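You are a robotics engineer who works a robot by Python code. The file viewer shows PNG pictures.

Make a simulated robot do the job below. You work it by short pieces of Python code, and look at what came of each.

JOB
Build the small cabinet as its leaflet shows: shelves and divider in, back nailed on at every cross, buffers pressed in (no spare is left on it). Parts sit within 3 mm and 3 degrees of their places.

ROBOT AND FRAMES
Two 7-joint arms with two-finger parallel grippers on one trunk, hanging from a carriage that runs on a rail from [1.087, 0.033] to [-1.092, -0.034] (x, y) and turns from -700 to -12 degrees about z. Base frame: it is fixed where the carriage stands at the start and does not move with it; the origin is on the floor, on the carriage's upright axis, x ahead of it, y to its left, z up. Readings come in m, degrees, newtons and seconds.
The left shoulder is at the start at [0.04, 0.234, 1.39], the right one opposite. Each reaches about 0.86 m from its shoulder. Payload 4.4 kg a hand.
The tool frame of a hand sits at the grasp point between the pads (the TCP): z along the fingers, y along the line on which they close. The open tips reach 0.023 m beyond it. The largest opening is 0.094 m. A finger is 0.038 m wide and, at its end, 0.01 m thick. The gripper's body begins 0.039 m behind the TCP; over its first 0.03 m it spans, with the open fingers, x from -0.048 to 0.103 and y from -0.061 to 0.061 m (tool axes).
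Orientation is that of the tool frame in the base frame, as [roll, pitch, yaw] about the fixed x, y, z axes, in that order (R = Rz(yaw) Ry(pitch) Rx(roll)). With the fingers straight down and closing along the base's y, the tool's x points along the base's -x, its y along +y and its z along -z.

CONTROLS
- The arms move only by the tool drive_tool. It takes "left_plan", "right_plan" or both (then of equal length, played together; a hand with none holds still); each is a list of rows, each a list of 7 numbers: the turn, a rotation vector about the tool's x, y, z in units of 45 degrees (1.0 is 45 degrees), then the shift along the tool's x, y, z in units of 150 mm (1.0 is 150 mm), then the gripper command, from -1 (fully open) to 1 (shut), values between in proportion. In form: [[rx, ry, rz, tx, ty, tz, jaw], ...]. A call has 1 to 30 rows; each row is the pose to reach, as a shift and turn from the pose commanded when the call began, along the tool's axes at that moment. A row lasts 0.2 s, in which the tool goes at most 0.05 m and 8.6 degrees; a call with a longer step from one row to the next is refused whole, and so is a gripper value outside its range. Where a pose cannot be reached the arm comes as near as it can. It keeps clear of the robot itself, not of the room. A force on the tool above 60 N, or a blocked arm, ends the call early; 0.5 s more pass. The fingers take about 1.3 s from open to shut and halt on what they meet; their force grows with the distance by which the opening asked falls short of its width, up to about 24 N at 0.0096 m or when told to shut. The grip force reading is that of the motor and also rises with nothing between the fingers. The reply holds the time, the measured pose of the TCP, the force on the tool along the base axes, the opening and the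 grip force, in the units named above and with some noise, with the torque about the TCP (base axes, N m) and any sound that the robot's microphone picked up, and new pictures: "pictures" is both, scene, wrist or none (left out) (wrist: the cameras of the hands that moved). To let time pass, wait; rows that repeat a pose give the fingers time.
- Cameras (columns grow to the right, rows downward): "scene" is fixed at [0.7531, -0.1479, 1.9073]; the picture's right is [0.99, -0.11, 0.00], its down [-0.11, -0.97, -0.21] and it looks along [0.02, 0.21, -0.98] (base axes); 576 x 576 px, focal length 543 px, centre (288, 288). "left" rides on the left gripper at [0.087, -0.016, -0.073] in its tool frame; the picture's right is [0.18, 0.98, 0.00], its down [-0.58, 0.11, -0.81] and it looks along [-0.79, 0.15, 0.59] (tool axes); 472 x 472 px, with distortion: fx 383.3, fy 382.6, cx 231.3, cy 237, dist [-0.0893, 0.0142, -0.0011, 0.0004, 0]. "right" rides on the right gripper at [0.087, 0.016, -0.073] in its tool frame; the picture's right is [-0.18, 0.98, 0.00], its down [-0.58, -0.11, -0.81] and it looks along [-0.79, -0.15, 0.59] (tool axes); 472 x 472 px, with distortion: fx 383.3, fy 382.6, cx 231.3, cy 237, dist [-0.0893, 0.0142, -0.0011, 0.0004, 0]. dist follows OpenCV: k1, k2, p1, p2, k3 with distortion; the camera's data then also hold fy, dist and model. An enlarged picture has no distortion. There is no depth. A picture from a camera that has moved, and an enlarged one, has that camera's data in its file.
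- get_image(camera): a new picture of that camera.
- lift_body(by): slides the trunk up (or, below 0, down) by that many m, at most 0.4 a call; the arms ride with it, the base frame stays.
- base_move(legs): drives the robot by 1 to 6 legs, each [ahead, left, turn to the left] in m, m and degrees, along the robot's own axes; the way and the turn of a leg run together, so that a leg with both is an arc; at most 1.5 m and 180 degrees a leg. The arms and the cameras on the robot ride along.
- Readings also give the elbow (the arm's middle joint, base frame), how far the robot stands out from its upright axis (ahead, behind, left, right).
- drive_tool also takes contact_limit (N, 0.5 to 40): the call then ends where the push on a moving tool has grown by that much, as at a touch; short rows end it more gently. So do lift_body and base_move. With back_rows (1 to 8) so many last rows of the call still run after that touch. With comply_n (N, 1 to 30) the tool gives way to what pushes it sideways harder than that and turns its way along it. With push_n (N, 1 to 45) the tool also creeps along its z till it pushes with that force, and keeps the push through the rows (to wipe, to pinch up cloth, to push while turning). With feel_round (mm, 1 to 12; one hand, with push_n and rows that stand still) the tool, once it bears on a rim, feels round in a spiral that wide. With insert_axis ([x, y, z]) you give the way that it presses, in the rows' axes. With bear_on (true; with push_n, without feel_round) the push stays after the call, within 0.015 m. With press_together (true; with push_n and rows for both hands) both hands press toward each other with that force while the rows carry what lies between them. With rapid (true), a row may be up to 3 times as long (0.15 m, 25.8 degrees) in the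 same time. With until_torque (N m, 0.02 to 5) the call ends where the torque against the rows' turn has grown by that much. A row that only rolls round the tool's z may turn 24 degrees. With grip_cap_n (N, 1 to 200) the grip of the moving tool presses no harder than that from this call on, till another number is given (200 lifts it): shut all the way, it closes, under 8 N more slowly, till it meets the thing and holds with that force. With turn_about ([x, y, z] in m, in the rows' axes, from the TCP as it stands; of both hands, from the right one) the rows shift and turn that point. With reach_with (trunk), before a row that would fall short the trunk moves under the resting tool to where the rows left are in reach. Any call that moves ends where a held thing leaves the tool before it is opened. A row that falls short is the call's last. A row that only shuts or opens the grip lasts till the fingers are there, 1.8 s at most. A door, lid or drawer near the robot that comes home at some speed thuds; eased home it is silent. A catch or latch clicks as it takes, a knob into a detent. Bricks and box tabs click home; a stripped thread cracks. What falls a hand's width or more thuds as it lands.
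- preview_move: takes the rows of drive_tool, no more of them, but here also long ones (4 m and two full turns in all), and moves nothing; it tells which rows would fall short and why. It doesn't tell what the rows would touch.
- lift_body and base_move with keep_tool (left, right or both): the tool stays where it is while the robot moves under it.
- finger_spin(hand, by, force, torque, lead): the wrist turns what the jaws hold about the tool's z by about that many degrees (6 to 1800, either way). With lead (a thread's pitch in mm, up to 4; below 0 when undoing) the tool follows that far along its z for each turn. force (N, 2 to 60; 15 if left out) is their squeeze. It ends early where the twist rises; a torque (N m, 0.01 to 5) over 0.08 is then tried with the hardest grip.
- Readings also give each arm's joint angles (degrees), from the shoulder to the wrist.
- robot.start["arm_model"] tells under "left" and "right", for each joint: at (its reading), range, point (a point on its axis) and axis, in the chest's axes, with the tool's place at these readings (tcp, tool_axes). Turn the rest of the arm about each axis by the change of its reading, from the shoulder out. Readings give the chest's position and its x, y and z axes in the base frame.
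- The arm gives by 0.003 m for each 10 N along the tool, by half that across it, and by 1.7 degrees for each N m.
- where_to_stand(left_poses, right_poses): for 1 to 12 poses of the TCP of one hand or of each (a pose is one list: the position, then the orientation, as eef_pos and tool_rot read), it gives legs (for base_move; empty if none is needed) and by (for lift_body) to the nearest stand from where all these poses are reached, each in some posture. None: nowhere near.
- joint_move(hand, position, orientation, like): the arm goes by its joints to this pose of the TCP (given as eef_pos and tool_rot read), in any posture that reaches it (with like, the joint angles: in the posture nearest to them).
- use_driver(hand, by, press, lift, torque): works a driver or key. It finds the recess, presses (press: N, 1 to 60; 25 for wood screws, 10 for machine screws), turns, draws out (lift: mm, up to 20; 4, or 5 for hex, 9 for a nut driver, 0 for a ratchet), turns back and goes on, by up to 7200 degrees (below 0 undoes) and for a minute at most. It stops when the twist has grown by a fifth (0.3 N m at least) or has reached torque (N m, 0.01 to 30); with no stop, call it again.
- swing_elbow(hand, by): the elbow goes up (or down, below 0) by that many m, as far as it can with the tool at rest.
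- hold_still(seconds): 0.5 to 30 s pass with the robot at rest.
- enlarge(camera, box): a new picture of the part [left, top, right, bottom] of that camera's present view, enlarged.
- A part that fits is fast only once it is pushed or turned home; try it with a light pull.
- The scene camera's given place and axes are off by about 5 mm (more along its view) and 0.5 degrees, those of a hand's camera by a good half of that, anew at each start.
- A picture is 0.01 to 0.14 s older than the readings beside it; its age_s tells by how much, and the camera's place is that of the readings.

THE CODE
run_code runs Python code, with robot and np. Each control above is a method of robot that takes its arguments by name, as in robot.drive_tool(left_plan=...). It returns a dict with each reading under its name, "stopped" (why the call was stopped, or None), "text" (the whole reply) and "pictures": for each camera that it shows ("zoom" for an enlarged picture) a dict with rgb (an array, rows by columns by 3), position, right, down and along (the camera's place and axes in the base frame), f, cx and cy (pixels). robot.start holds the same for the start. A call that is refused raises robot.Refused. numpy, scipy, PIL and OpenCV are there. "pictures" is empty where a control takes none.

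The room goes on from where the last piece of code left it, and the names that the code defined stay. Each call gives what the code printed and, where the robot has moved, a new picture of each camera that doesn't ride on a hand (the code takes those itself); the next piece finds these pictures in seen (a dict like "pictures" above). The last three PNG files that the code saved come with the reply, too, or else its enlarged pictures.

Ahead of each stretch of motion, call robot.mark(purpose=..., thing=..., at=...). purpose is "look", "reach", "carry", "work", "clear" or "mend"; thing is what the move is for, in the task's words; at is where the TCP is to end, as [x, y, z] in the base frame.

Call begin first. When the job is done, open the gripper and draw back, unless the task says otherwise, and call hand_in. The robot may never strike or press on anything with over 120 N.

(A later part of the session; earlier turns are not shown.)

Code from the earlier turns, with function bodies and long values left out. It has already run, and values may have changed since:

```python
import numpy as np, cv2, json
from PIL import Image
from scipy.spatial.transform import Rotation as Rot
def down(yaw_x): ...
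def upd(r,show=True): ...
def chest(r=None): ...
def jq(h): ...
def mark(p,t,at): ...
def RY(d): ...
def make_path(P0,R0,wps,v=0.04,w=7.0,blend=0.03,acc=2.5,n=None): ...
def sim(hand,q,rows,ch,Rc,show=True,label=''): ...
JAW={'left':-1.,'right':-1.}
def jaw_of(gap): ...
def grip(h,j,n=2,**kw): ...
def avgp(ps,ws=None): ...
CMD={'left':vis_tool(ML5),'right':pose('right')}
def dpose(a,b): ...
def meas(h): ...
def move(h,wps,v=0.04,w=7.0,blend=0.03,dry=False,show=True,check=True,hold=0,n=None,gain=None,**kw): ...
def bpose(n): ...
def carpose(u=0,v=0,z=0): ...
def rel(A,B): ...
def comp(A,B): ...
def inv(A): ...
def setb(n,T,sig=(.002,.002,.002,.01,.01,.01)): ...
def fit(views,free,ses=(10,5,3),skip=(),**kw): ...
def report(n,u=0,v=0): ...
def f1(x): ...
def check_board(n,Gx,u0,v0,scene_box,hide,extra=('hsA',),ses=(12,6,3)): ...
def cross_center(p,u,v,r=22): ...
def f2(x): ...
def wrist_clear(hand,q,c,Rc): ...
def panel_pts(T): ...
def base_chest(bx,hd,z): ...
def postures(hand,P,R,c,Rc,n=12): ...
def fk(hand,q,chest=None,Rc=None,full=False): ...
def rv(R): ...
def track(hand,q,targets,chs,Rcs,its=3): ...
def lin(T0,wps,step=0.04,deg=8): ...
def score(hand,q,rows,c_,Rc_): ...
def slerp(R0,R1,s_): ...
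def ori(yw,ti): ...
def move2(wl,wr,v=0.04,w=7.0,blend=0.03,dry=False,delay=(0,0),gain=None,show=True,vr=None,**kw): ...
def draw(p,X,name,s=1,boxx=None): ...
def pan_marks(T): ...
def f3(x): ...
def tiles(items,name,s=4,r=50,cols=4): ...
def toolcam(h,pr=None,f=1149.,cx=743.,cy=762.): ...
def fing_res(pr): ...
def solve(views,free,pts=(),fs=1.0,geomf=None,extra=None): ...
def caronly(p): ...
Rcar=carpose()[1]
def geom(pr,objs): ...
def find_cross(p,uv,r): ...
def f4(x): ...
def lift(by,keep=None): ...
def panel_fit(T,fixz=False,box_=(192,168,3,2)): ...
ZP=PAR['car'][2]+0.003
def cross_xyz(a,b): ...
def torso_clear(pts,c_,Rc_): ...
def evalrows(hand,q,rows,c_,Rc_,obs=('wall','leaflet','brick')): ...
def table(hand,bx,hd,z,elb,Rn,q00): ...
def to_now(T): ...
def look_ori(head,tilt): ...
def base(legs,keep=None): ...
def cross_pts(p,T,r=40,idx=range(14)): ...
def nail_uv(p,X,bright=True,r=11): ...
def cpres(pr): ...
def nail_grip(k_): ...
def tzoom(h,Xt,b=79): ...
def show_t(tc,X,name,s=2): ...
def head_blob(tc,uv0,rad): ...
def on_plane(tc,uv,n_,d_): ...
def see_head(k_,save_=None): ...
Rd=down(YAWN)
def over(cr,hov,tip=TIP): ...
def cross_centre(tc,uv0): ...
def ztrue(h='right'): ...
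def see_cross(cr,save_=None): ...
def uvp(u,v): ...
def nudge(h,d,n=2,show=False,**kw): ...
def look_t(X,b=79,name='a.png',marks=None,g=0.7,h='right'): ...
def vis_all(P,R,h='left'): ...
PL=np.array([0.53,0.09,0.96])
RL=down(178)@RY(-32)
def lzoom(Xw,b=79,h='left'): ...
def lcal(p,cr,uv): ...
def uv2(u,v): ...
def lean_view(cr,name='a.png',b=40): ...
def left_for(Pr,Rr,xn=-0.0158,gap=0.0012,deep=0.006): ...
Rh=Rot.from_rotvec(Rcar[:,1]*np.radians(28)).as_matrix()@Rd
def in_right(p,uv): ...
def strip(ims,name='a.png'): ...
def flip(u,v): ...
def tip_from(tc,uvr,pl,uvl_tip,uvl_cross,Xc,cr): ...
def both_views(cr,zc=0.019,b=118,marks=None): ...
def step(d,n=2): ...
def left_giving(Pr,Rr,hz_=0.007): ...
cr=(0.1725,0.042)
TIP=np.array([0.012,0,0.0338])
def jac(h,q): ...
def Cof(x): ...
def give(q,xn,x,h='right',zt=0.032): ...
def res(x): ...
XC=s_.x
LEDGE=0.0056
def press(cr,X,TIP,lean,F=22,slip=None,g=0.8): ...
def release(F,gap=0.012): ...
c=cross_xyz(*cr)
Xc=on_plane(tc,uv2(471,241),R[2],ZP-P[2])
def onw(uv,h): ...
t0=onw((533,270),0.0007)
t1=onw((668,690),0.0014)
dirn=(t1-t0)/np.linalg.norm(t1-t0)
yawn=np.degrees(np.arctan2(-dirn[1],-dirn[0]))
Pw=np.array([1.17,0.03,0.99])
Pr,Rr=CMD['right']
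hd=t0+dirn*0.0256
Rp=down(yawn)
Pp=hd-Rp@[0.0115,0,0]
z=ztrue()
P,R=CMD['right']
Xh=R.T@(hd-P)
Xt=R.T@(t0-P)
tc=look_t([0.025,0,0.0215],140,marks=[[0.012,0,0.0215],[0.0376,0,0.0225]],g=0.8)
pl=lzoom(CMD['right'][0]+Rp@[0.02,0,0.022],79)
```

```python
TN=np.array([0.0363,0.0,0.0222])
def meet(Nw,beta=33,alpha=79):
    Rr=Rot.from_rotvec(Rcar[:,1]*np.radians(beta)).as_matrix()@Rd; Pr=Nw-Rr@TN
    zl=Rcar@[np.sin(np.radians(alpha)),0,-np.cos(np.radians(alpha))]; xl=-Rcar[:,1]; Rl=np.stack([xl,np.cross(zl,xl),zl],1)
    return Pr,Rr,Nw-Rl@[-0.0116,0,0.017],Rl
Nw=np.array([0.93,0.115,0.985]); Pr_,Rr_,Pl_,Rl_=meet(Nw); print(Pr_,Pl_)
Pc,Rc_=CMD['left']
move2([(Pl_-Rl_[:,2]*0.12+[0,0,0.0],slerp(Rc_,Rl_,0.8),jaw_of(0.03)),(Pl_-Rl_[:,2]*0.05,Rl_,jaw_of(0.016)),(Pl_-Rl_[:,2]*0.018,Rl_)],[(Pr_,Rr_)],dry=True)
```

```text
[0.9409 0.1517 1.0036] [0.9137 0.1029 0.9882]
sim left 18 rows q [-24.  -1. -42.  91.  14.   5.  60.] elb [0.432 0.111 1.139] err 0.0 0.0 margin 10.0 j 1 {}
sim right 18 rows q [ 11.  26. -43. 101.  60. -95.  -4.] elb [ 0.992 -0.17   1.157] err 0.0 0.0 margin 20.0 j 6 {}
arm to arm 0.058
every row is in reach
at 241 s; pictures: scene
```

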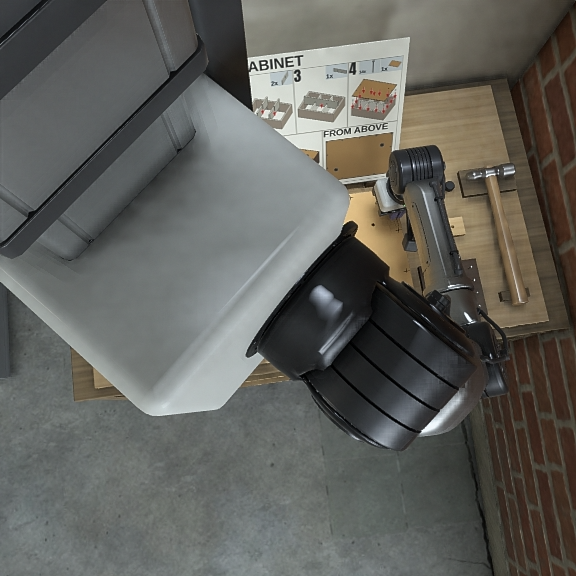

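```python
for Nw,b_,a_ in [((0.93,0.115,0.985),44,66),((0.95,0.115,0.985),46,64),((0.93,0.115,0.97),44,66)]:
    Pr_,Rr_,Pl_,Rl_=meet(np.array(Nw),b_,a_)
    move2([(Pl_-Rl_[:,2]*0.12+[0,0,-0.02],slerp(Rc_,Rl_,0.8),jaw_of(0.03)),(Pl_-Rl_[:,2]*0.05,Rl_,jaw_of(0.016)),(Pl_-Rl_[:,2]*0.0,Rl_)],[(Pr_,Rr_)],dry=True)
```

```text
sim left 18 rows q [-27. -10. -34.  95.   7. -14.  57.] elb [0.457 0.059 1.154] err 0.0 0.0 margin 10.0 j 1 {}
sim right 18 rows q [ 12.  25. -40.  95.  70. -96.  -9.] elb [ 0.991 -0.163  1.155] err 0.0 0.0 margin 19.0 j 6 {}
arm to arm 0.041
every row is in reach
sim left 18 rows q [-26. -14. -33.  94.   5. -17.  57.] elb [0.48  0.05  1.156] err 0.0 0.0 margin 9.0 j 2 {}
sim right 18 rows q [ 14.  25. -39.  91.  73. -97. -12.] elb [ 1.    -0.158  1.159] err 0.0 0.0 margin 18.0 j 6 {}
arm to arm 0.041
every row is in reach
sim left 18 rows q [-26.  -9. -34.  92.   8. -11.  58.] elb [0.46  0.067 1.151] err 0.0 0.0 margin 10.0 j 1 {}
sim right 18 rows q [ 12.  24. -41.  92.  69. -95. -11.] elb [ 0.989 -0.16   1.154] err 0.0 0.0 margin 20.0 j 6 {}
arm to arm 0.041
every row is in reach
at 241 s; pictures: scene
```

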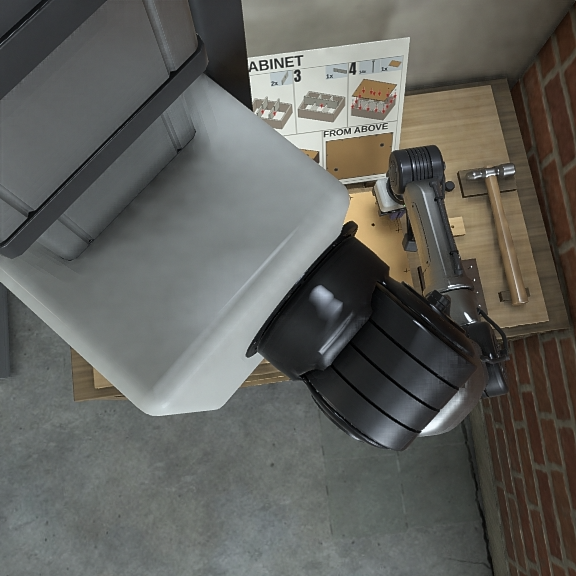

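```python
Nw=np.array([0.90,0.17,0.99]); Pr_,Rr_,Pl_,Rl_=meet(Nw,43,67)
wl=[(Pl_-Rl_[:,2]*0.12+[0,0,-0.025],slerp(Rc_,Rl_,0.8),jaw_of(0.03)),(Pl_-Rl_[:,2]*0.05,Rl_,jaw_of(0.016)),(Pl_-Rl_[:,2]*0.016,Rl_)]
Pr,Rr=CMD['right']; wr=[(Pr+[-0.01,0,0.03],slerp(Rr,Rr_,0.2)),(Pr_,Rr_)]
c_,Rc0=chest(); q_=sim('left',jq('left'),make_path(*CMD['left'],wl),c_,Rc0)
assert q_[1]>-7 and q_[5]<-8
mark('mend','nail',Pl_)
r=move2(wl,wr,pictures='none',blend=0.02)
Pl,Rl=avgp(list(meas('left'))); Pr,Rr=avgp(list(meas('right')))
Xn=Rl.T@(Pr+Rr@TN-Pl); print(Xn*1000)
tl=look_t(Xn-[0.008,0,0],118,h='left',g=0.7,marks=[Xn,Xn-[0.0177,0,0]])
Xl=Rr.T@(Pl+Rl@[-0.0186,0,0.023]-Pr)
tr=look_t(TN,200,name='b.png',g=0.8,marks=[TN,Rr.T@(Pl+Rl@[-0.0186,0.008,0.023]-Pr),Rr.T@(Pl+Rl@[-0.0186,-0.008,0.023]-Pr)])
```

```text
18 rows q [-28.   1. -34. 104.  13. -16.  60.] elb [0.407 0.107 1.147] err 0.0 0.0 margin 10.0 j 1 {}
sim left 18 rows q [-27.   1. -34. 104.  13. -16.  60.] elb [0.407 0.107 1.147] err 0.0 0.0 margin 10.0 j 1 {}
sim right 18 rows q [ 15.  17. -42.  91.  65. -97.  -5.] elb [ 0.972 -0.112  1.145] err 0.0 0.0 margin 18.0 j 6 {}
arm to arm 0.054
t=244.7 stopped=None base=[0.6417, 0.0219, 42.7] chest_z=1.4912
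 left: p=[0.8699, 0.1566, 1.0044] rot=[-113.0, 0.2, -88.3] F=[-0.4, -0.3, 0.1] T=[-0.03, 0.01, -0.01] gap=0.0163 grip=0.0 q=[-27.9, 0.4, -33.3, 104.9, 14.3, -16.3, 58.3] elb=[0.4047, 0.1047, 1.1489]
 right: p=[0.9145, 0.2087, 1.007] rot=[137.0, 0.0, -88.1] F=[-0.6, 0.5, 0.6] T=[-0.01, 0.01, 0.01] gap=0.0022 grip=23.5 q=[15.0, 16.9, -41.9, 91.5, 65.1, -97.2, -5.3] elb=[0.9755, -0.1084, 1.145]
 extra: {"left joints allow a turn about the tool's z of": [360.0, -60.0], "right joints allow a turn about the tool's z of": [190.0, -170.0]}
  vs cmd: tcp [-0.1 -0.8  1.5] [ 0.2   0.01 -0.13] cam [-0.4  0.   1.3] [ 0.11  0.07 -0.14] fk [-1.2  0.   1.8] [ 0.27 -0.02 -0.23]
  vs cmd: tcp [0.5 1.9 0.8] [-0.    0.    0.07] cam [0.8 2.3 0.5] [ 0.06 -0.17 -0.03] fk [-0.4  1.2  0.9] [ 0.   -0.14  0.05]
[-13.6913   0.4366  34.271 ]
at 245 s; pictures: scene, a.png, b.png
```

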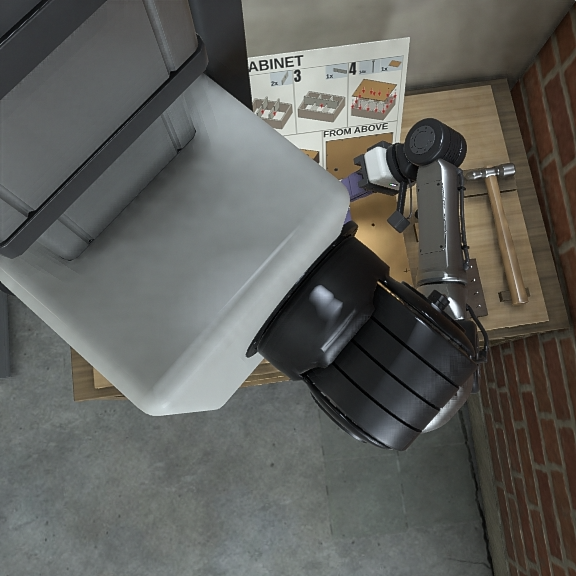

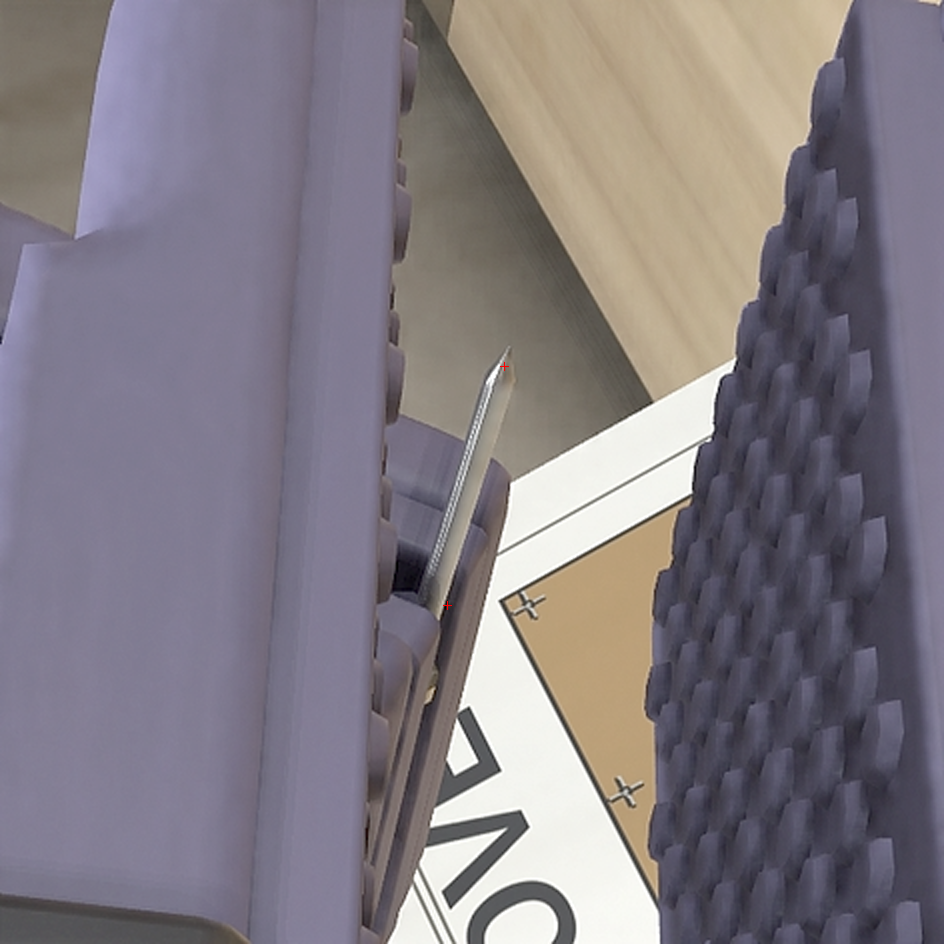

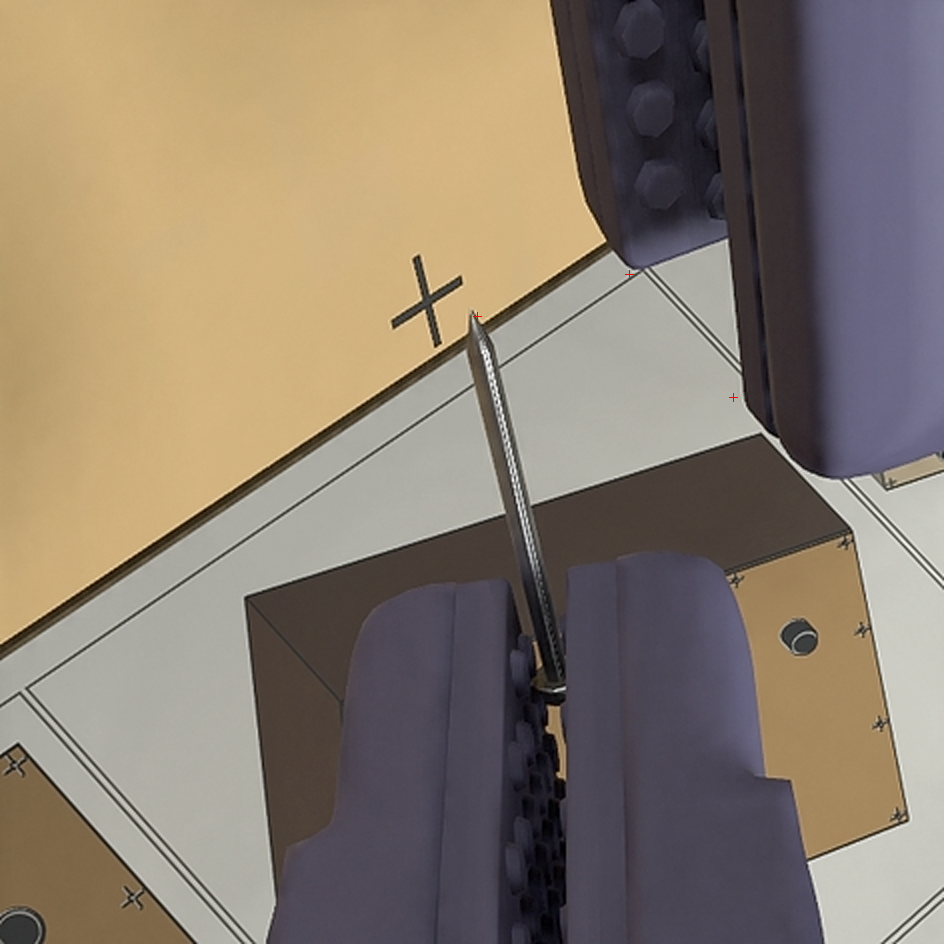

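```python
r=nudge('left',[-1.6,0.3,18],n=3,show=False)
tl=look_t([-0.0186,0,0.017],100,h='left',g=0.7,marks=[[-0.0116,0,0.017],[-0.0293,0,0.017]])
Pl,Rl=avgp(list(meas('left'))); Pr,Rr=avgp(list(meas('right'))); print(Rl.T@(Pr+Rr@TN-Pl)*1000)
```

```text
[-11.7999  -0.5476  16.1192]
at 246 s; pictures: scene, a.png
```

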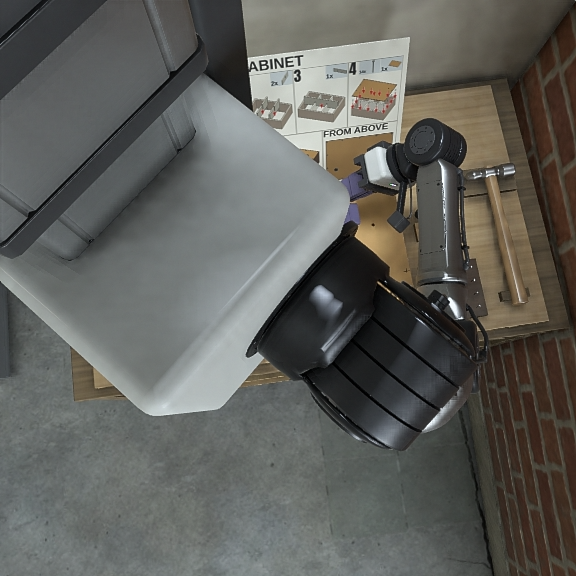

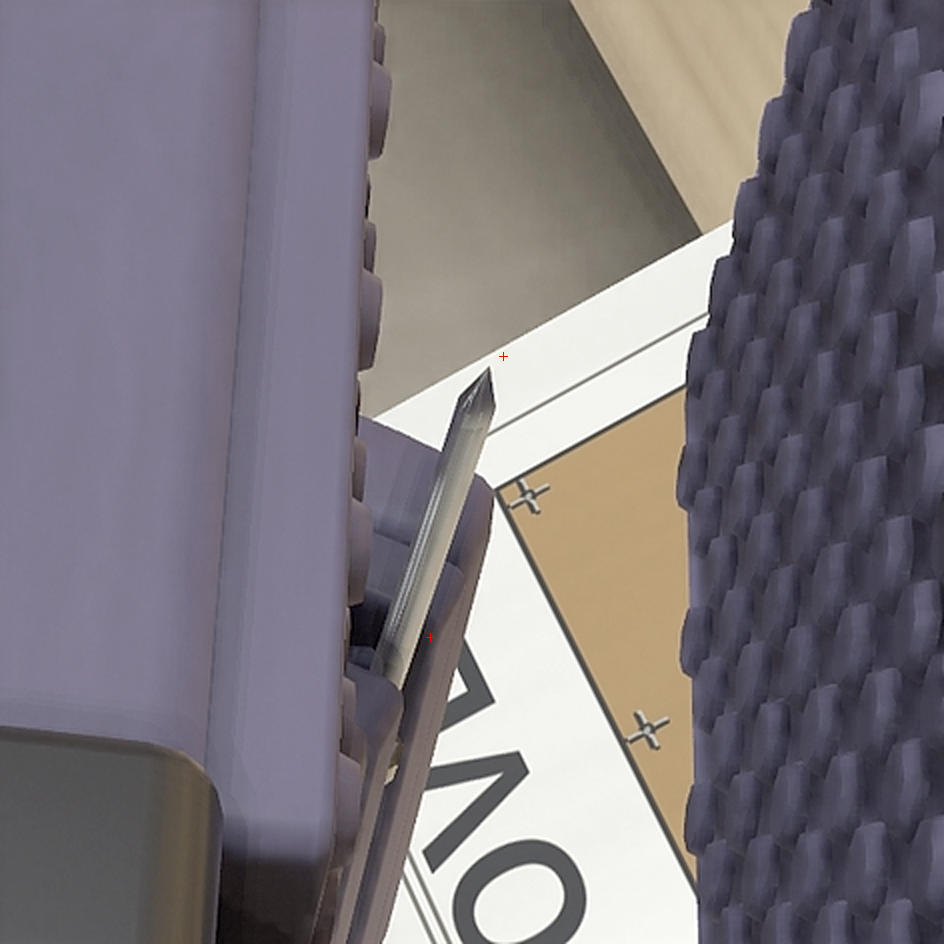

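```python
P,R=CMD['left']
r=move('left',[(P+R@[0,-0.0006,0],R,1.0)],n=1,check=False,pictures='none',gain=0,show=False)
r=grip('left',1.0,1,pictures='none')
r=grip('right',jaw_of(0.012),1,pictures='none')
HL=np.array([-0.0381,0.0,0.0165])
Ph=np.array([0.935,0.16,1.03]); Pl_,Rl_=left_giving(Ph,Rh)
Pr,Rr=CMD['right']; Pc,Rc_=CMD['left']
mark('mend','nail',Ph)
r=move2([(Pc+[0.003,-0.003,0.0],Rc_),(Pl_,Rl_)],[(Pr-Rr[:,2]*0.03,Rr),(Ph-Rh[:,2]*0.06,Rh),(Ph-Rh[:,2]*0.024,Rh)],v=0.04,vr=0.008,blend=0.008,delay=(2,0),pictures='none')
Pl,Rl=avgp(list(meas('left'))); Pr,Rr=avgp(list(meas('right')))
Xh=Rr.T@(Pl+Rl@HL-Pr); Xe=Rr.T@(Pl+Rl@[-0.0186,0,0.0165]-Pr); print(Xh*1000)
tr=look_t((Xh+Xe)/2,118,g=0.8,marks=[Xh,Xe])
```

```text
t=246.9 stopped=None base=[0.6417, 0.0219, 42.7] chest_z=1.4911
 left: p=[0.8869, 0.1582, 0.9978] rot=[-113.0, 0.2, -88.3] F=[-0.8, -0.9, 0.0] T=[0.05, 0.0, -0.05] gap=0.0006 grip=24.4 q=[-25.6, -1.2, -33.3, 101.7, 14.4, -16.0, 58.2] elb=[0.4243, 0.1043, 1.141]
 extra: {'left_mean force': [-0.03, -0.4, 0.11], 'right_mean force': [-0.08, 0.07, 0.28], "left joints allow a turn about the tool's z of": [360.0, -50.0]}
t=247.9 stopped=None base=[0.6417, 0.0219, 42.7] chest_z=1.4911
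 right: p=[0.9145, 0.2085, 1.007] rot=[137.0, 0.0, -88.1] F=[-1.0, 0.4, -0.3] T=[0.01, 0.0, 0.01] gap=0.0124 grip=0.1 q=[15.0, 16.9, -41.9, 91.5, 65.1, -97.2, -5.3] elb=[0.9755, -0.1084, 1.145]
 extra: {'left_mean force': [-0.12, -0.31, 0.16], 'right_mean force': [0.19, -0.23, -0.1], "right joints allow a turn about the tool's z of": [190.0, -170.0]}
sim left 21 rows q [-15.   7. -50. 102. -25. -26.  21.] elb [0.436 0.187 1.124] err 0.0 0.0 margin 21.0 j 2 {'carcass': (0.042, 'cam')}
sim right 21 rows q [  14.   26.  -42.  109.   58. -101.    3.] elb [ 1.003 -0.162  1.161] err 0.0 0.0 margin 11.0 j 6 {}
arm to arm 0.041
t=252.4 stopped=None base=[0.6417, 0.0219, 42.7] chest_z=1.4915
 left: p=[0.8989, 0.147, 0.9976] rot=[179.6, 62.1, -178.7] F=[0.3, 0.8, -0.2] T=[0.01, 0.02, -0.01] gap=0.0006 grip=24.1 q=[-14.1, 8.0, -50.3, 102.0, -25.5, -26.5, 22.3] elb=[0.4373, 0.1911, 1.1255]
 right: p=[0.9448, 0.1589, 1.0532] rot=[151.9, -0.1, -88.1] F=[0.6, 0.6, 0.0] T=[-0.02, -0.02, 0.0] gap=0.0124 grip=0.1 q=[17.4, 29.5, -47.9, 109.6, 61.1, -96.1, 5.8] elb=[1.0282, -0.1676, 1.1735]
 extra: {"left joints allow a turn about the tool's z of": [290.0, -100.0], "right joints allow a turn about the tool's z of": [180.0, -180.0]}
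  vs cmd: tcp [-0.7 -0.4 -0.3] [ 0.19 -0.09 -0.17] cam [ 1.1 -0.2  1.4] [ 0.04 -0.07 -0.08] fk [-0.6 -0.8  1.2] [ 0.06 -0.09 -0.08]
  vs cmd: tcp [-1.5 -1.5  2. ] [-0.1   0.1   0.07] cam [-3.  -0.5  1.5] [-0.16  0.07 -0.08] fk [-2.4 -0.4  1. ] [-0.13  0.12  0.12]
[11.249  -2.2673 30.5777]
at 252 s; pictures: scene, a.png
```

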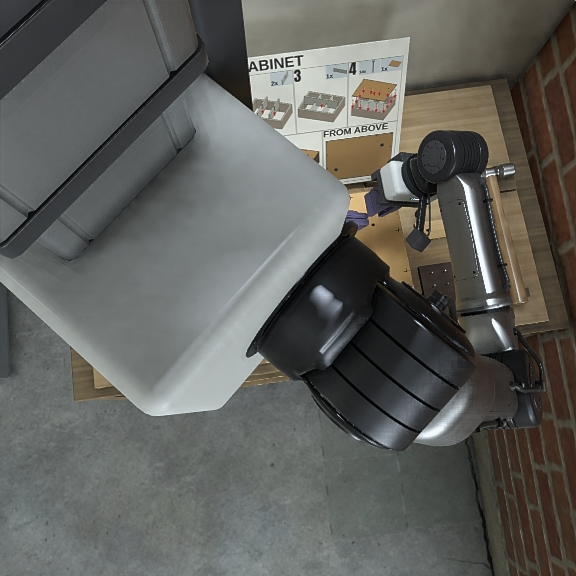

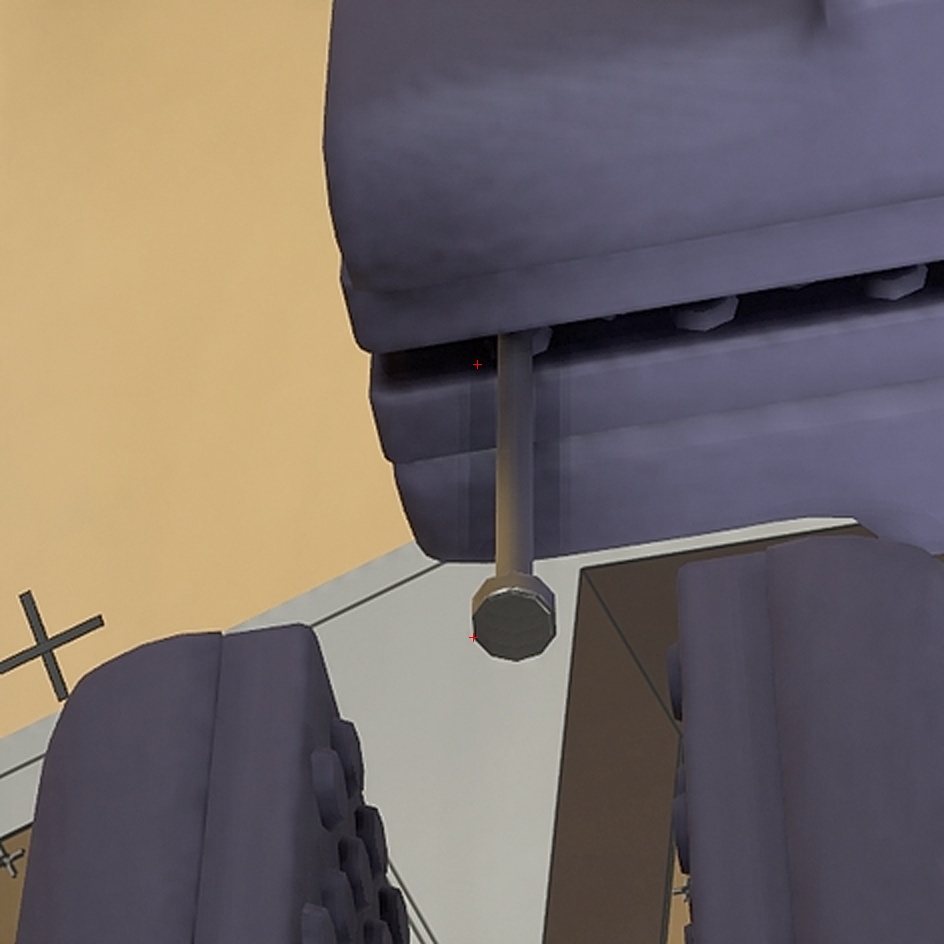

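```python
Xs=on_plane(tr,uv2(514,626),np.array([0,0,1.]),0.0323); print(Xs*1000)
d=(Xs-[0.0115,-0.0002,0.0075])*1000; d[:2]*=0.75
r=nudge('right',d,n=4,show=True,contact_limit=3)
Pl,Rl=avgp(list(meas('left'))); Pr,Rr=avgp(list(meas('right'))); print(Rr.T@(Pl+Rl@HL-Pr)*1000)
tr=look_t([0.0115,0,0.016],118,g=0.8,marks=[[0.0115,-0.0002,0.0075],[0.0115,-0.0002,0.026]])
```

```text
[10.1989 -0.7635 32.3   ]
t=253.9 stopped=None base=[0.6417, 0.0219, 42.7] chest_z=1.4915
 right: p=[0.9338, 0.1604, 1.0292] rot=[151.9, -0.1, -88.1] F=[0.4, 0.2, -0.6] T=[-0.01, 0.01, -0.02] gap=0.0124 grip=0.0 q=[16.1, 28.5, -49.3, 107.2, 58.9, -93.6, 4.5] elb=[1.0175, -0.164, 1.1719]
 extra: {"right joints allow a turn about the tool's z of": [180.0, -180.0]}
  vs cmd: tcp [-0.6 -0.3 -0.3] [-0.07  0.08  0.08] cam [-0.3 -0.   0.2] [-0.07  0.1  -0.02] fk [-0.8 -0.1  0.3] [-0.08  0.1   0.05]
[12.5971 -0.2106  5.5283]
at 254 s; pictures: scene, a.png
```

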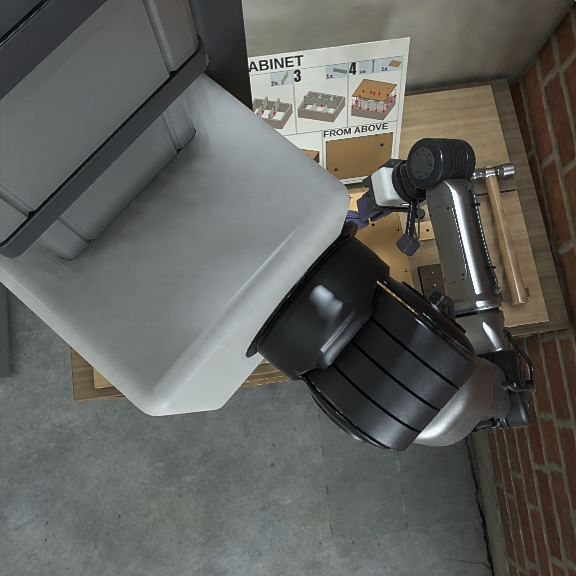

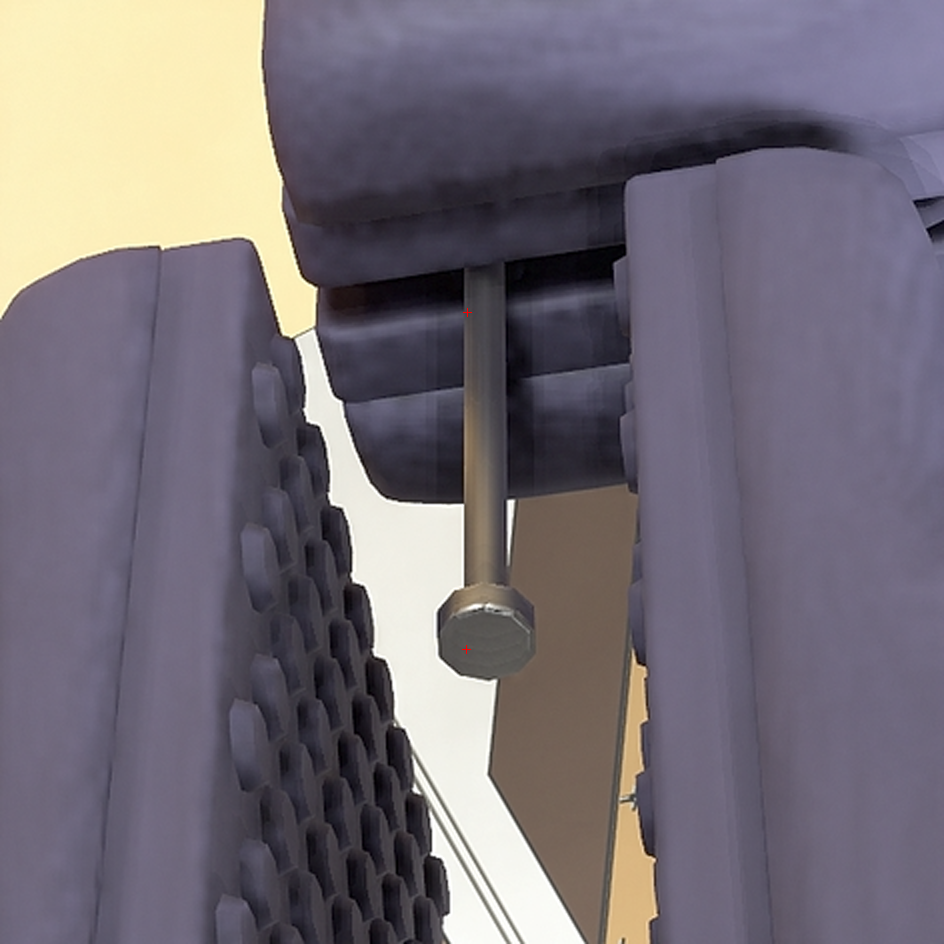

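```python
import time
print(CMD,JAW,TIP,LEDGE)
tc=look_t([0.012,0,0.012],79,'a.png',marks=[[0.012,0,0.0056],[0.012,0,0.008],[0.012,0,0.023]])
```

```text
{'left': (array([0.8997, 0.1473, 0.998 ]), array([[-0.469 , -0.0314,  0.8826],
       [-0.0144,  0.9995,  0.0279],
       [-0.8831,  0.0004, -0.4692]])), 'right': (array([0.9344, 0.1607, 1.0295]), array([[ 0.0318, -0.8823, -0.4696],
       [-0.9995, -0.0278, -0.0155],
       [ 0.0006,  0.4698, -0.8828]]))} {'left': 1.0, 'right': 0.7446808510638299} [0.012  0.     0.0338] 0.0056
at 254 s; pictures: a.png
```

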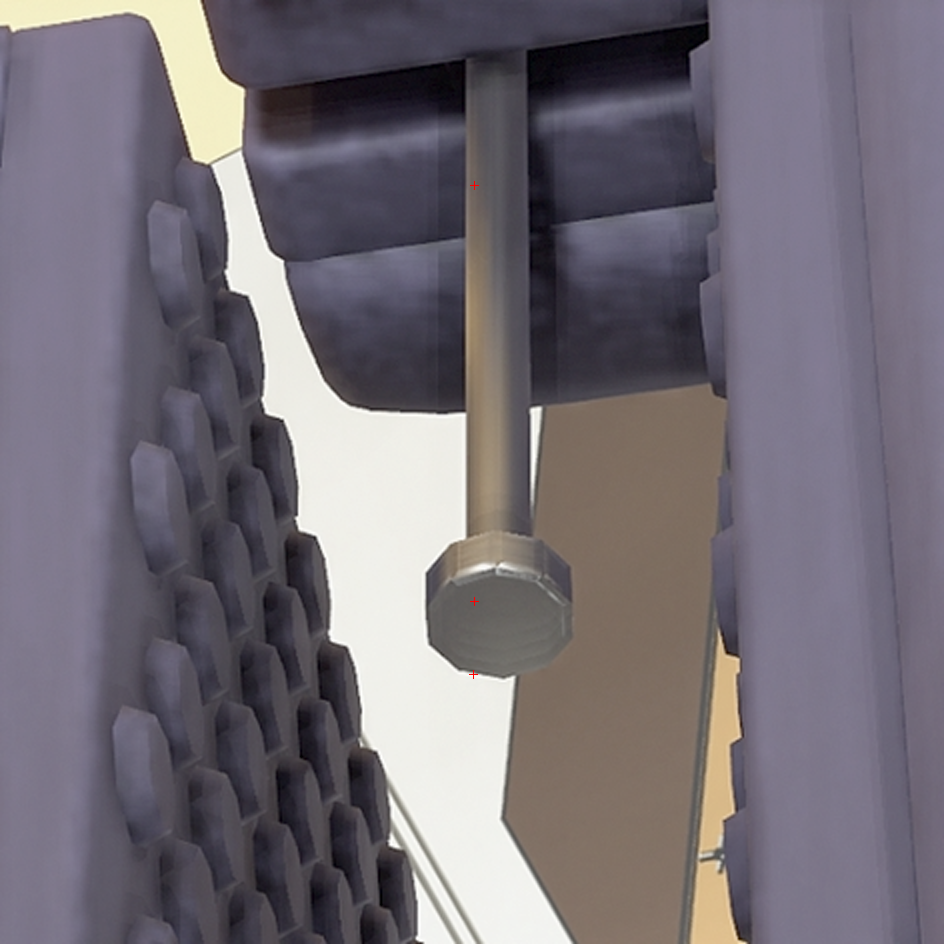

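```python
P,R=CMD['right']
mark('mend','nail',P+R@[0,0.0007,0])
r=move('right',[(P+R@[0,0.0007,0],R,1.0)],n=1,check=False,gain=0,show=False,pictures='none')
r=grip('right',1.0,1,pictures='none')
tc=look_t([0.012,0,0.016],100,'a.png',marks=[[0.012,0,0.0056],[0.012,0,0.008],[0.012,0,0.023]])
print(r['left_contact_force'],r['right_contact_force'])
```

```text
t=255.0 stopped=None base=[0.6417, 0.0219, 42.7] chest_z=1.4915
 right: p=[0.9337, 0.1604, 1.0293] rot=[151.9, -0.1, -88.1] F=[-0.3, 0.6, 1.1] T=[0.0, 0.01, 0.0] gap=0.0021 grip=23.8 q=[16.1, 28.5, -49.3, 107.2, 58.9, -93.6, 4.5] elb=[1.0175, -0.164, 1.1719]
 extra: {'left_mean force': [-0.18, -0.74, 0.27], 'right_mean force': [0.02, -0.24, -0.16], "right joints allow a turn about the tool's z of": [180.0, -190.0]}
[0.7, 0.8, 0.3] [-0.3, 0.6, 1.1]
at 255 s; pictures: scene, a.png
```

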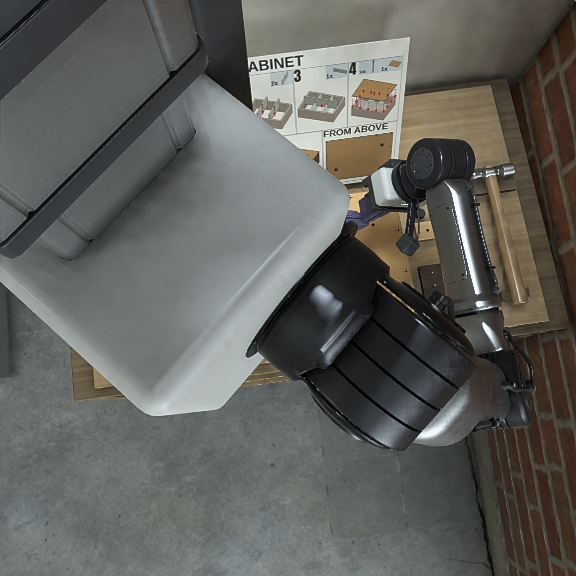

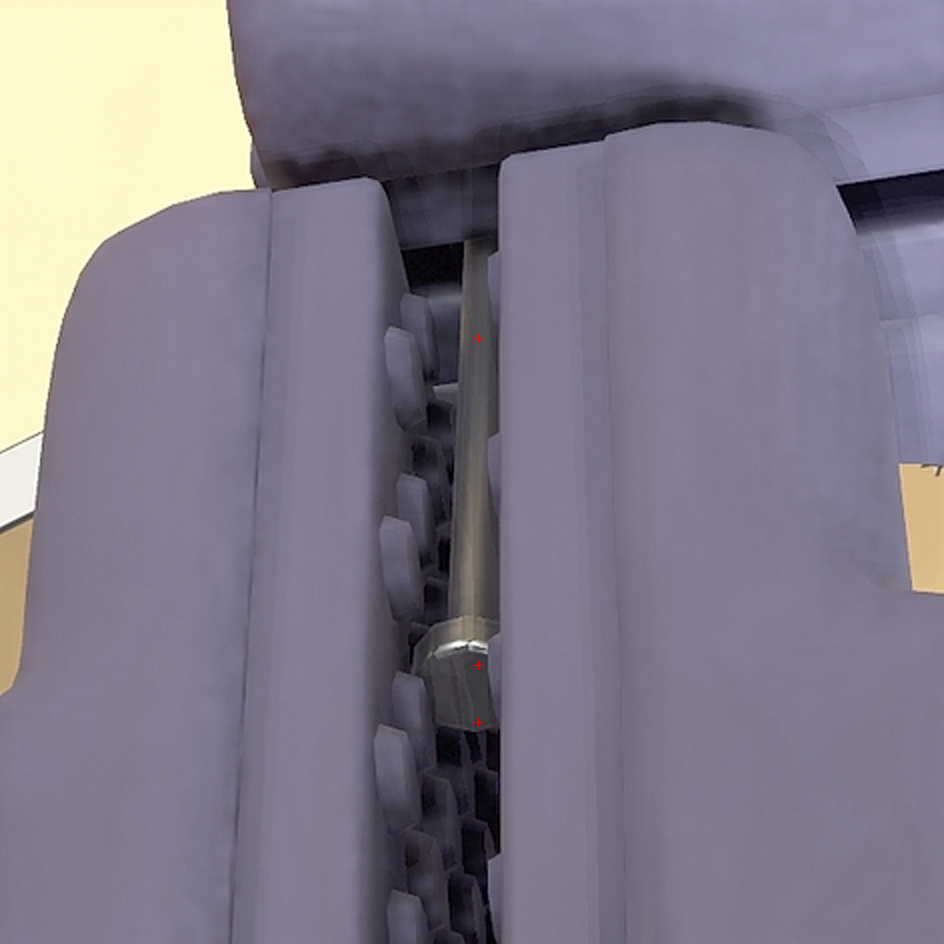

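```python
cr=(0.1725,0.042); TIP=np.array([0.012,0,0.034])
mark('carry','nail',over(cr,0.008,TIP))
r=grip('left',jaw_of(0.016),1,pictures='none')
Pl,Rl=CMD['left']; Pr,Rr=CMD['right']
r=move2([(Pl-Rl[:,2]*0.04,Rl,jaw_of(0.04)),(PL+[0.08,0,0.015],RL,-1.0),(PL,RL,-1.0)],[(Pr-Rr[:,2]*0.008+[0.012,0,0],Rr),(over(cr,0.05,TIP),Rd),(over(cr,0.008,TIP),Rd)],v=0.04,vr=0.025,blend=0.012,delay=(0,1),pictures='none')
X,im,tc,s=see_cross(cr,'a.png'); pl=lean_view(cr,'b.png')
```

```text
t=256.0 stopped=None base=[0.6417, 0.0219, 42.7] chest_z=1.4915
 left: p=[0.8989, 0.147, 0.9976] rot=[179.7, 62.0, -178.5] F=[0.3, 0.0, 0.4] T=[-0.02, 0.0, 0.0] gap=0.0157 grip=0.0 q=[-14.1, 8.0, -50.3, 102.0, -25.5, -26.5, 22.3] elb=[0.4373, 0.1911, 1.1255]
 extra: {'left_mean force': [0.14, -0.26, -0.07], 'right_mean force': [-0.17, 0.03, 0.13], "left joints allow a turn about the tool's z of": [290.0, -100.0]}
sim left 13 rows q [-54.  35. -44. 118. -40. -31.  31.] elb [0.196 0.196 1.284] err 0.0 0.0 margin 12.0 j 1 {'carcass': (0.045, 'cam')}
sim right 13 rows q [ 18.  27. -58.  92.  30. -81.   3.] elb [ 1.018 -0.147  1.169] err 0.0 0.0 margin 21.0 j 6 {}
arm to arm 0.045
t=259.1 stopped=None base=[0.6417, 0.0219, 42.7] chest_z=1.4912
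 left: p=[0.5303, 0.0885, 0.9605] rot=[-179.8, 32.2, 177.8] F=[-0.1, 0.2, 0.2] T=[-0.02, -0.03, 0.0] gap=0.0941 grip=0.0 q=[-53.9, 34.7, -44.3, 117.6, -40.4, -30.7, 31.2] elb=[0.196, 0.1961, 1.2823]
 right: p=[1.0089, 0.1697, 0.9253] rot=[180.0, -0.2, -88.0] F=[0.7, -0.4, -0.4] T=[-0.02, 0.04, 0.02] gap=0.0021 grip=24.6 q=[18.5, 26.9, -58.2, 92.2, 30.3, -80.6, 2.6] elb=[1.0183, -0.1459, 1.1678]
 extra: {"left joints allow a turn about the tool's z of": [270.0, -190.0], "right joints allow a turn about the tool's z of": [190.0, -220.0]}
  vs cmd: tcp [ 0.3 -1.5  0.5] [-0.18 -0.19 -0.31] cam [ 0.  -0.7  1.3] [-0.16 -0.25 -0.25] fk [-0.4 -1.4  0.7] [-0.03 -0.14 -0.26]
  vs cmd: tcp [ 1.1 -0.1 -1.8] [-0.2  -0.01  0.17] cam [ 0.7  0.1 -0.7] [-0.16  0.01 -0.03] fk [ 0.1  0.  -1.1] [-0.09  0.13  0.13]
cross in tool [12.4  1.6 41.1] expected [12.   0.2 41.1] score 0.79
at 259 s; pictures: scene, a.png, b.png
```

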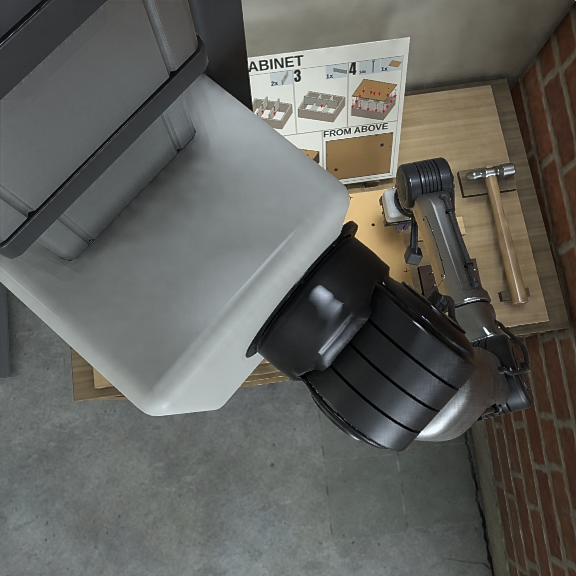

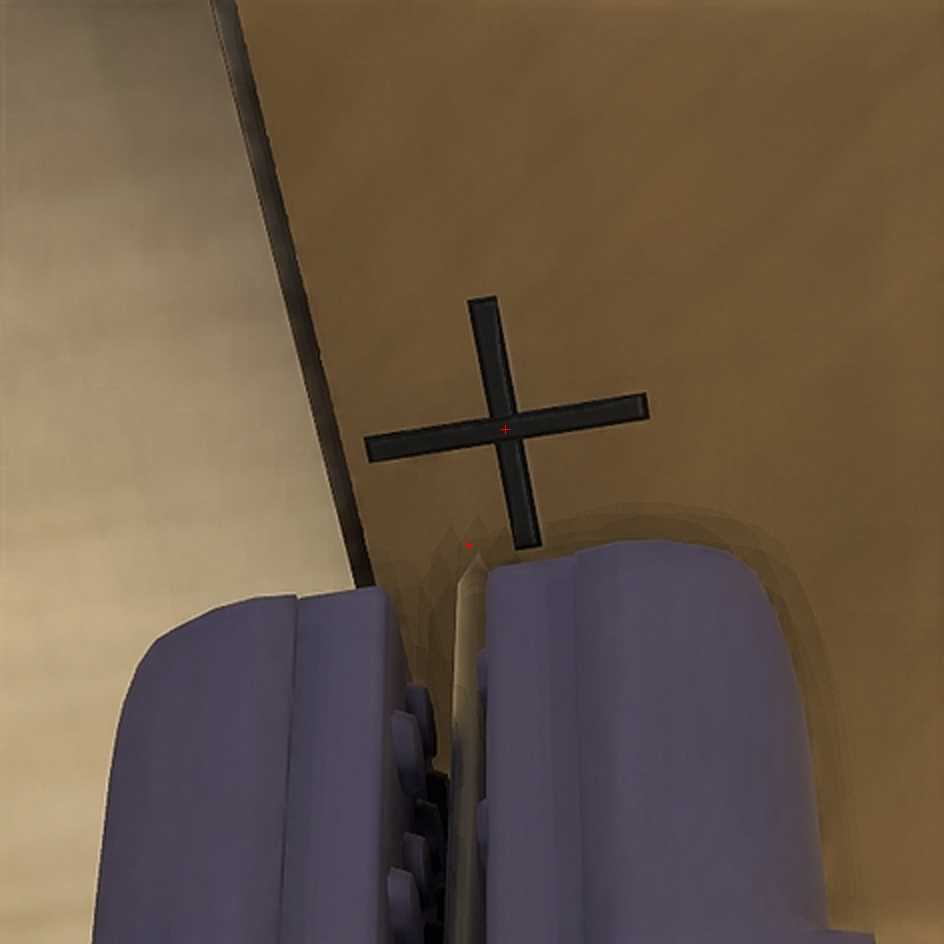

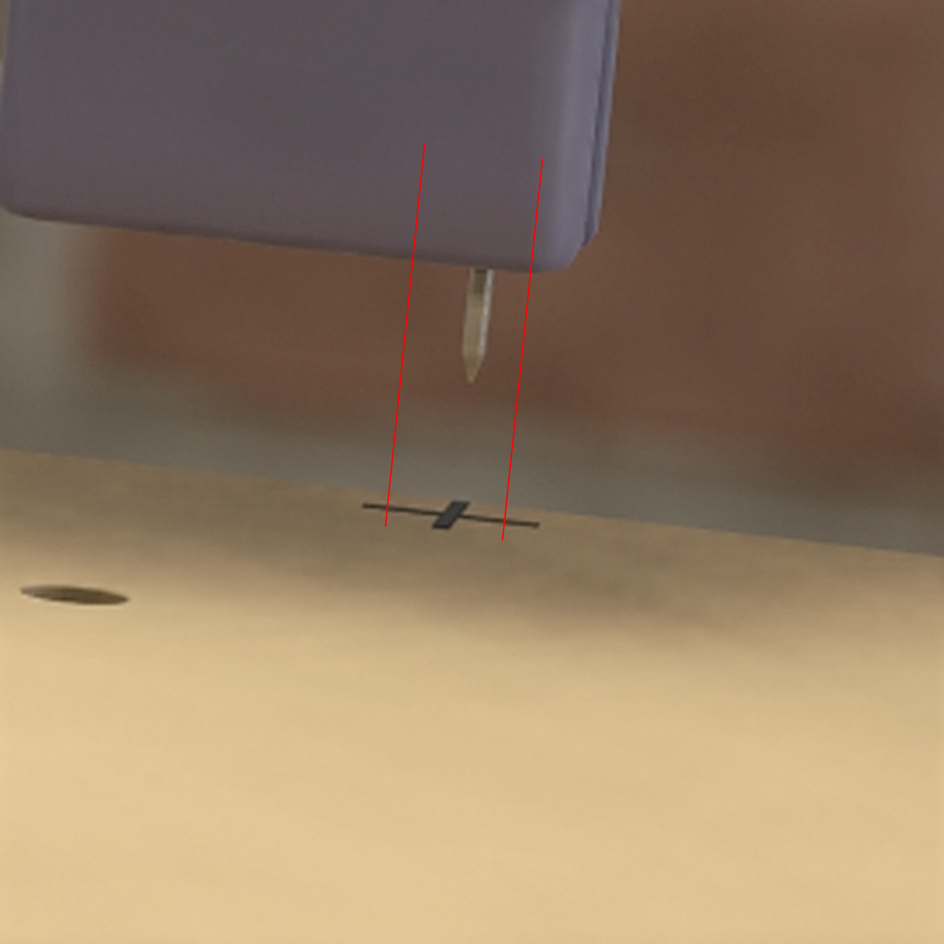

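```python
T_=tip_from(tc,uv2(478,552),pl,flip(471,384),flip(451,515),X,cr); print('tip',(T_*1000).round(2),'cross',(X*1000).round(2))
print(give(jq('right'),0.012,XC))
MK=[[0.012,0,0.0056],[0.012,0,0.023],[0.012,0,0.0318]]
tc2=look_t([0.012,0,0.02],118,'a.png',marks=MK)
```

```text
tip [12.78  0.51 32.24] cross [12.41  1.58 41.05]
(array([-0.1247, -0.0985, -0.4014]), array([ 0.0071,  0.0008, -0.    ]))
at 259 s; pictures: a.png
```

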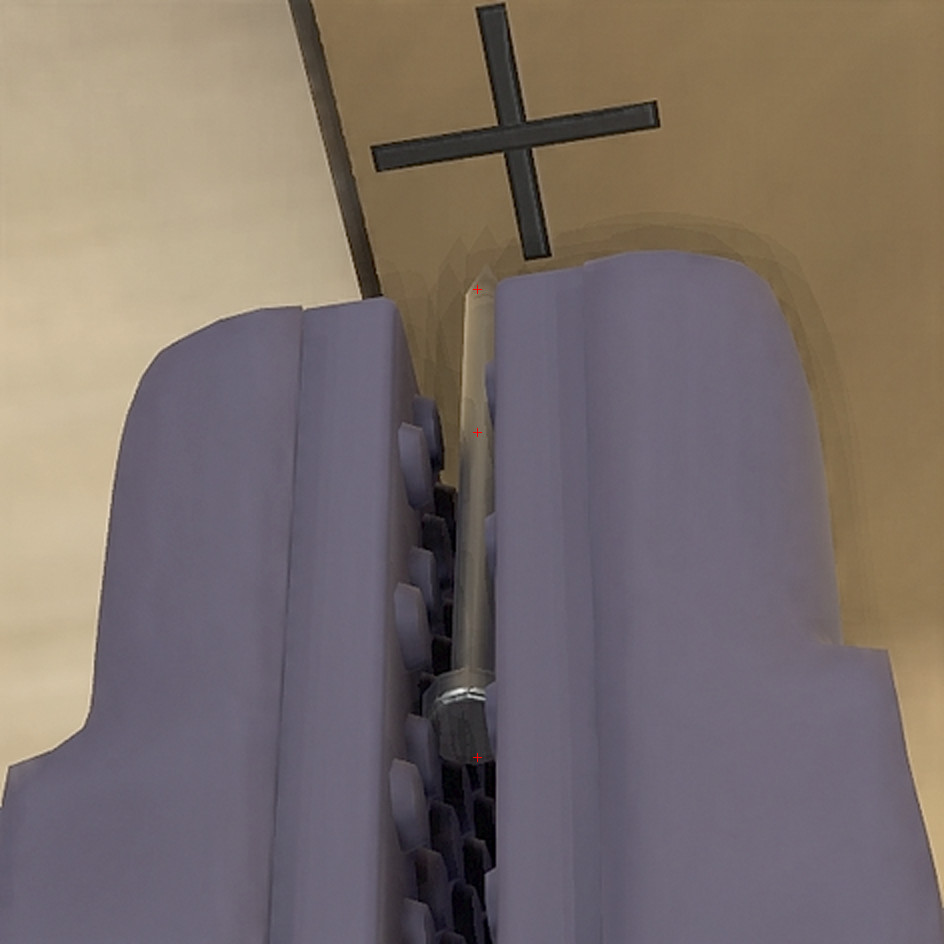

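```python
TIP=T_.copy()
r=press(cr,X,TIP,(0.0,0.0005),F=22,slip=0.0008)
ims=[both_views(cr,marks=MK)]; strip(ims)
```

```text
press [-0.3  0.9  8.8] [ 2.7  2.7 11.1] F [-0.29, 0.29, 22.73] T [-0.3, -0.01, 0.0] p [1.0069, 0.1714, 0.9145] None
at 261 s; pictures: scene, a.png
```

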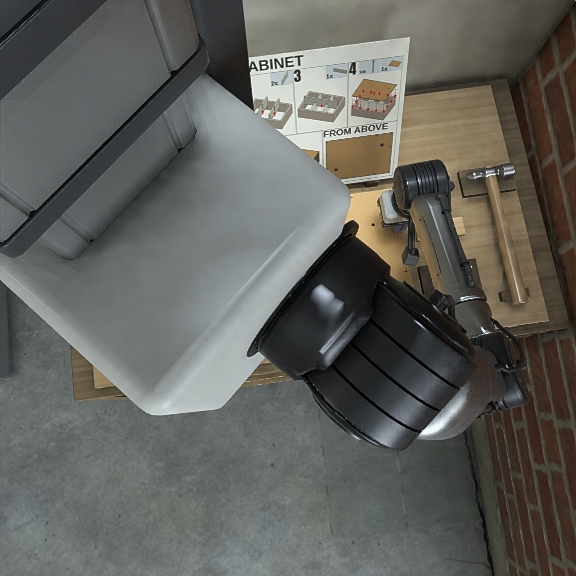

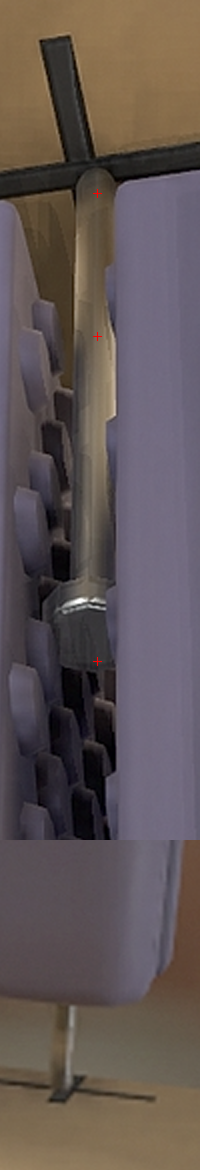

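```python
def unload(F,to=7.0):
    P,R=CMD['right']; e=give(jq('right'),0.012,XC)[0]*0.001*(F-to)
    mark('clear','nail',P+R@e+[0,0,0.04])
    rows=[[0,0,0,*(e*k/0.15),1] for k in (0.2,0.55,0.85,1,1,1)]
    r=robot.drive_tool(right_plan=rows,pictures='none'); upd(r,False); CMD['right']=(P+R@e,R)
    print('unload F',r['right_mean force'],'T',r['right_wrist_torque'],'p',r['right_eef_pos'],r['stopped']); return r
r=unload(22.7)
ims.append(both_views(cr,marks=MK)); strip(ims)
```

```text
unload F [0.74, 1.52, 6.72] T [-0.04, 0.0, -0.03] p [1.0067, 0.1709, 0.9146] None
at 263 s; pictures: scene, a.png
```

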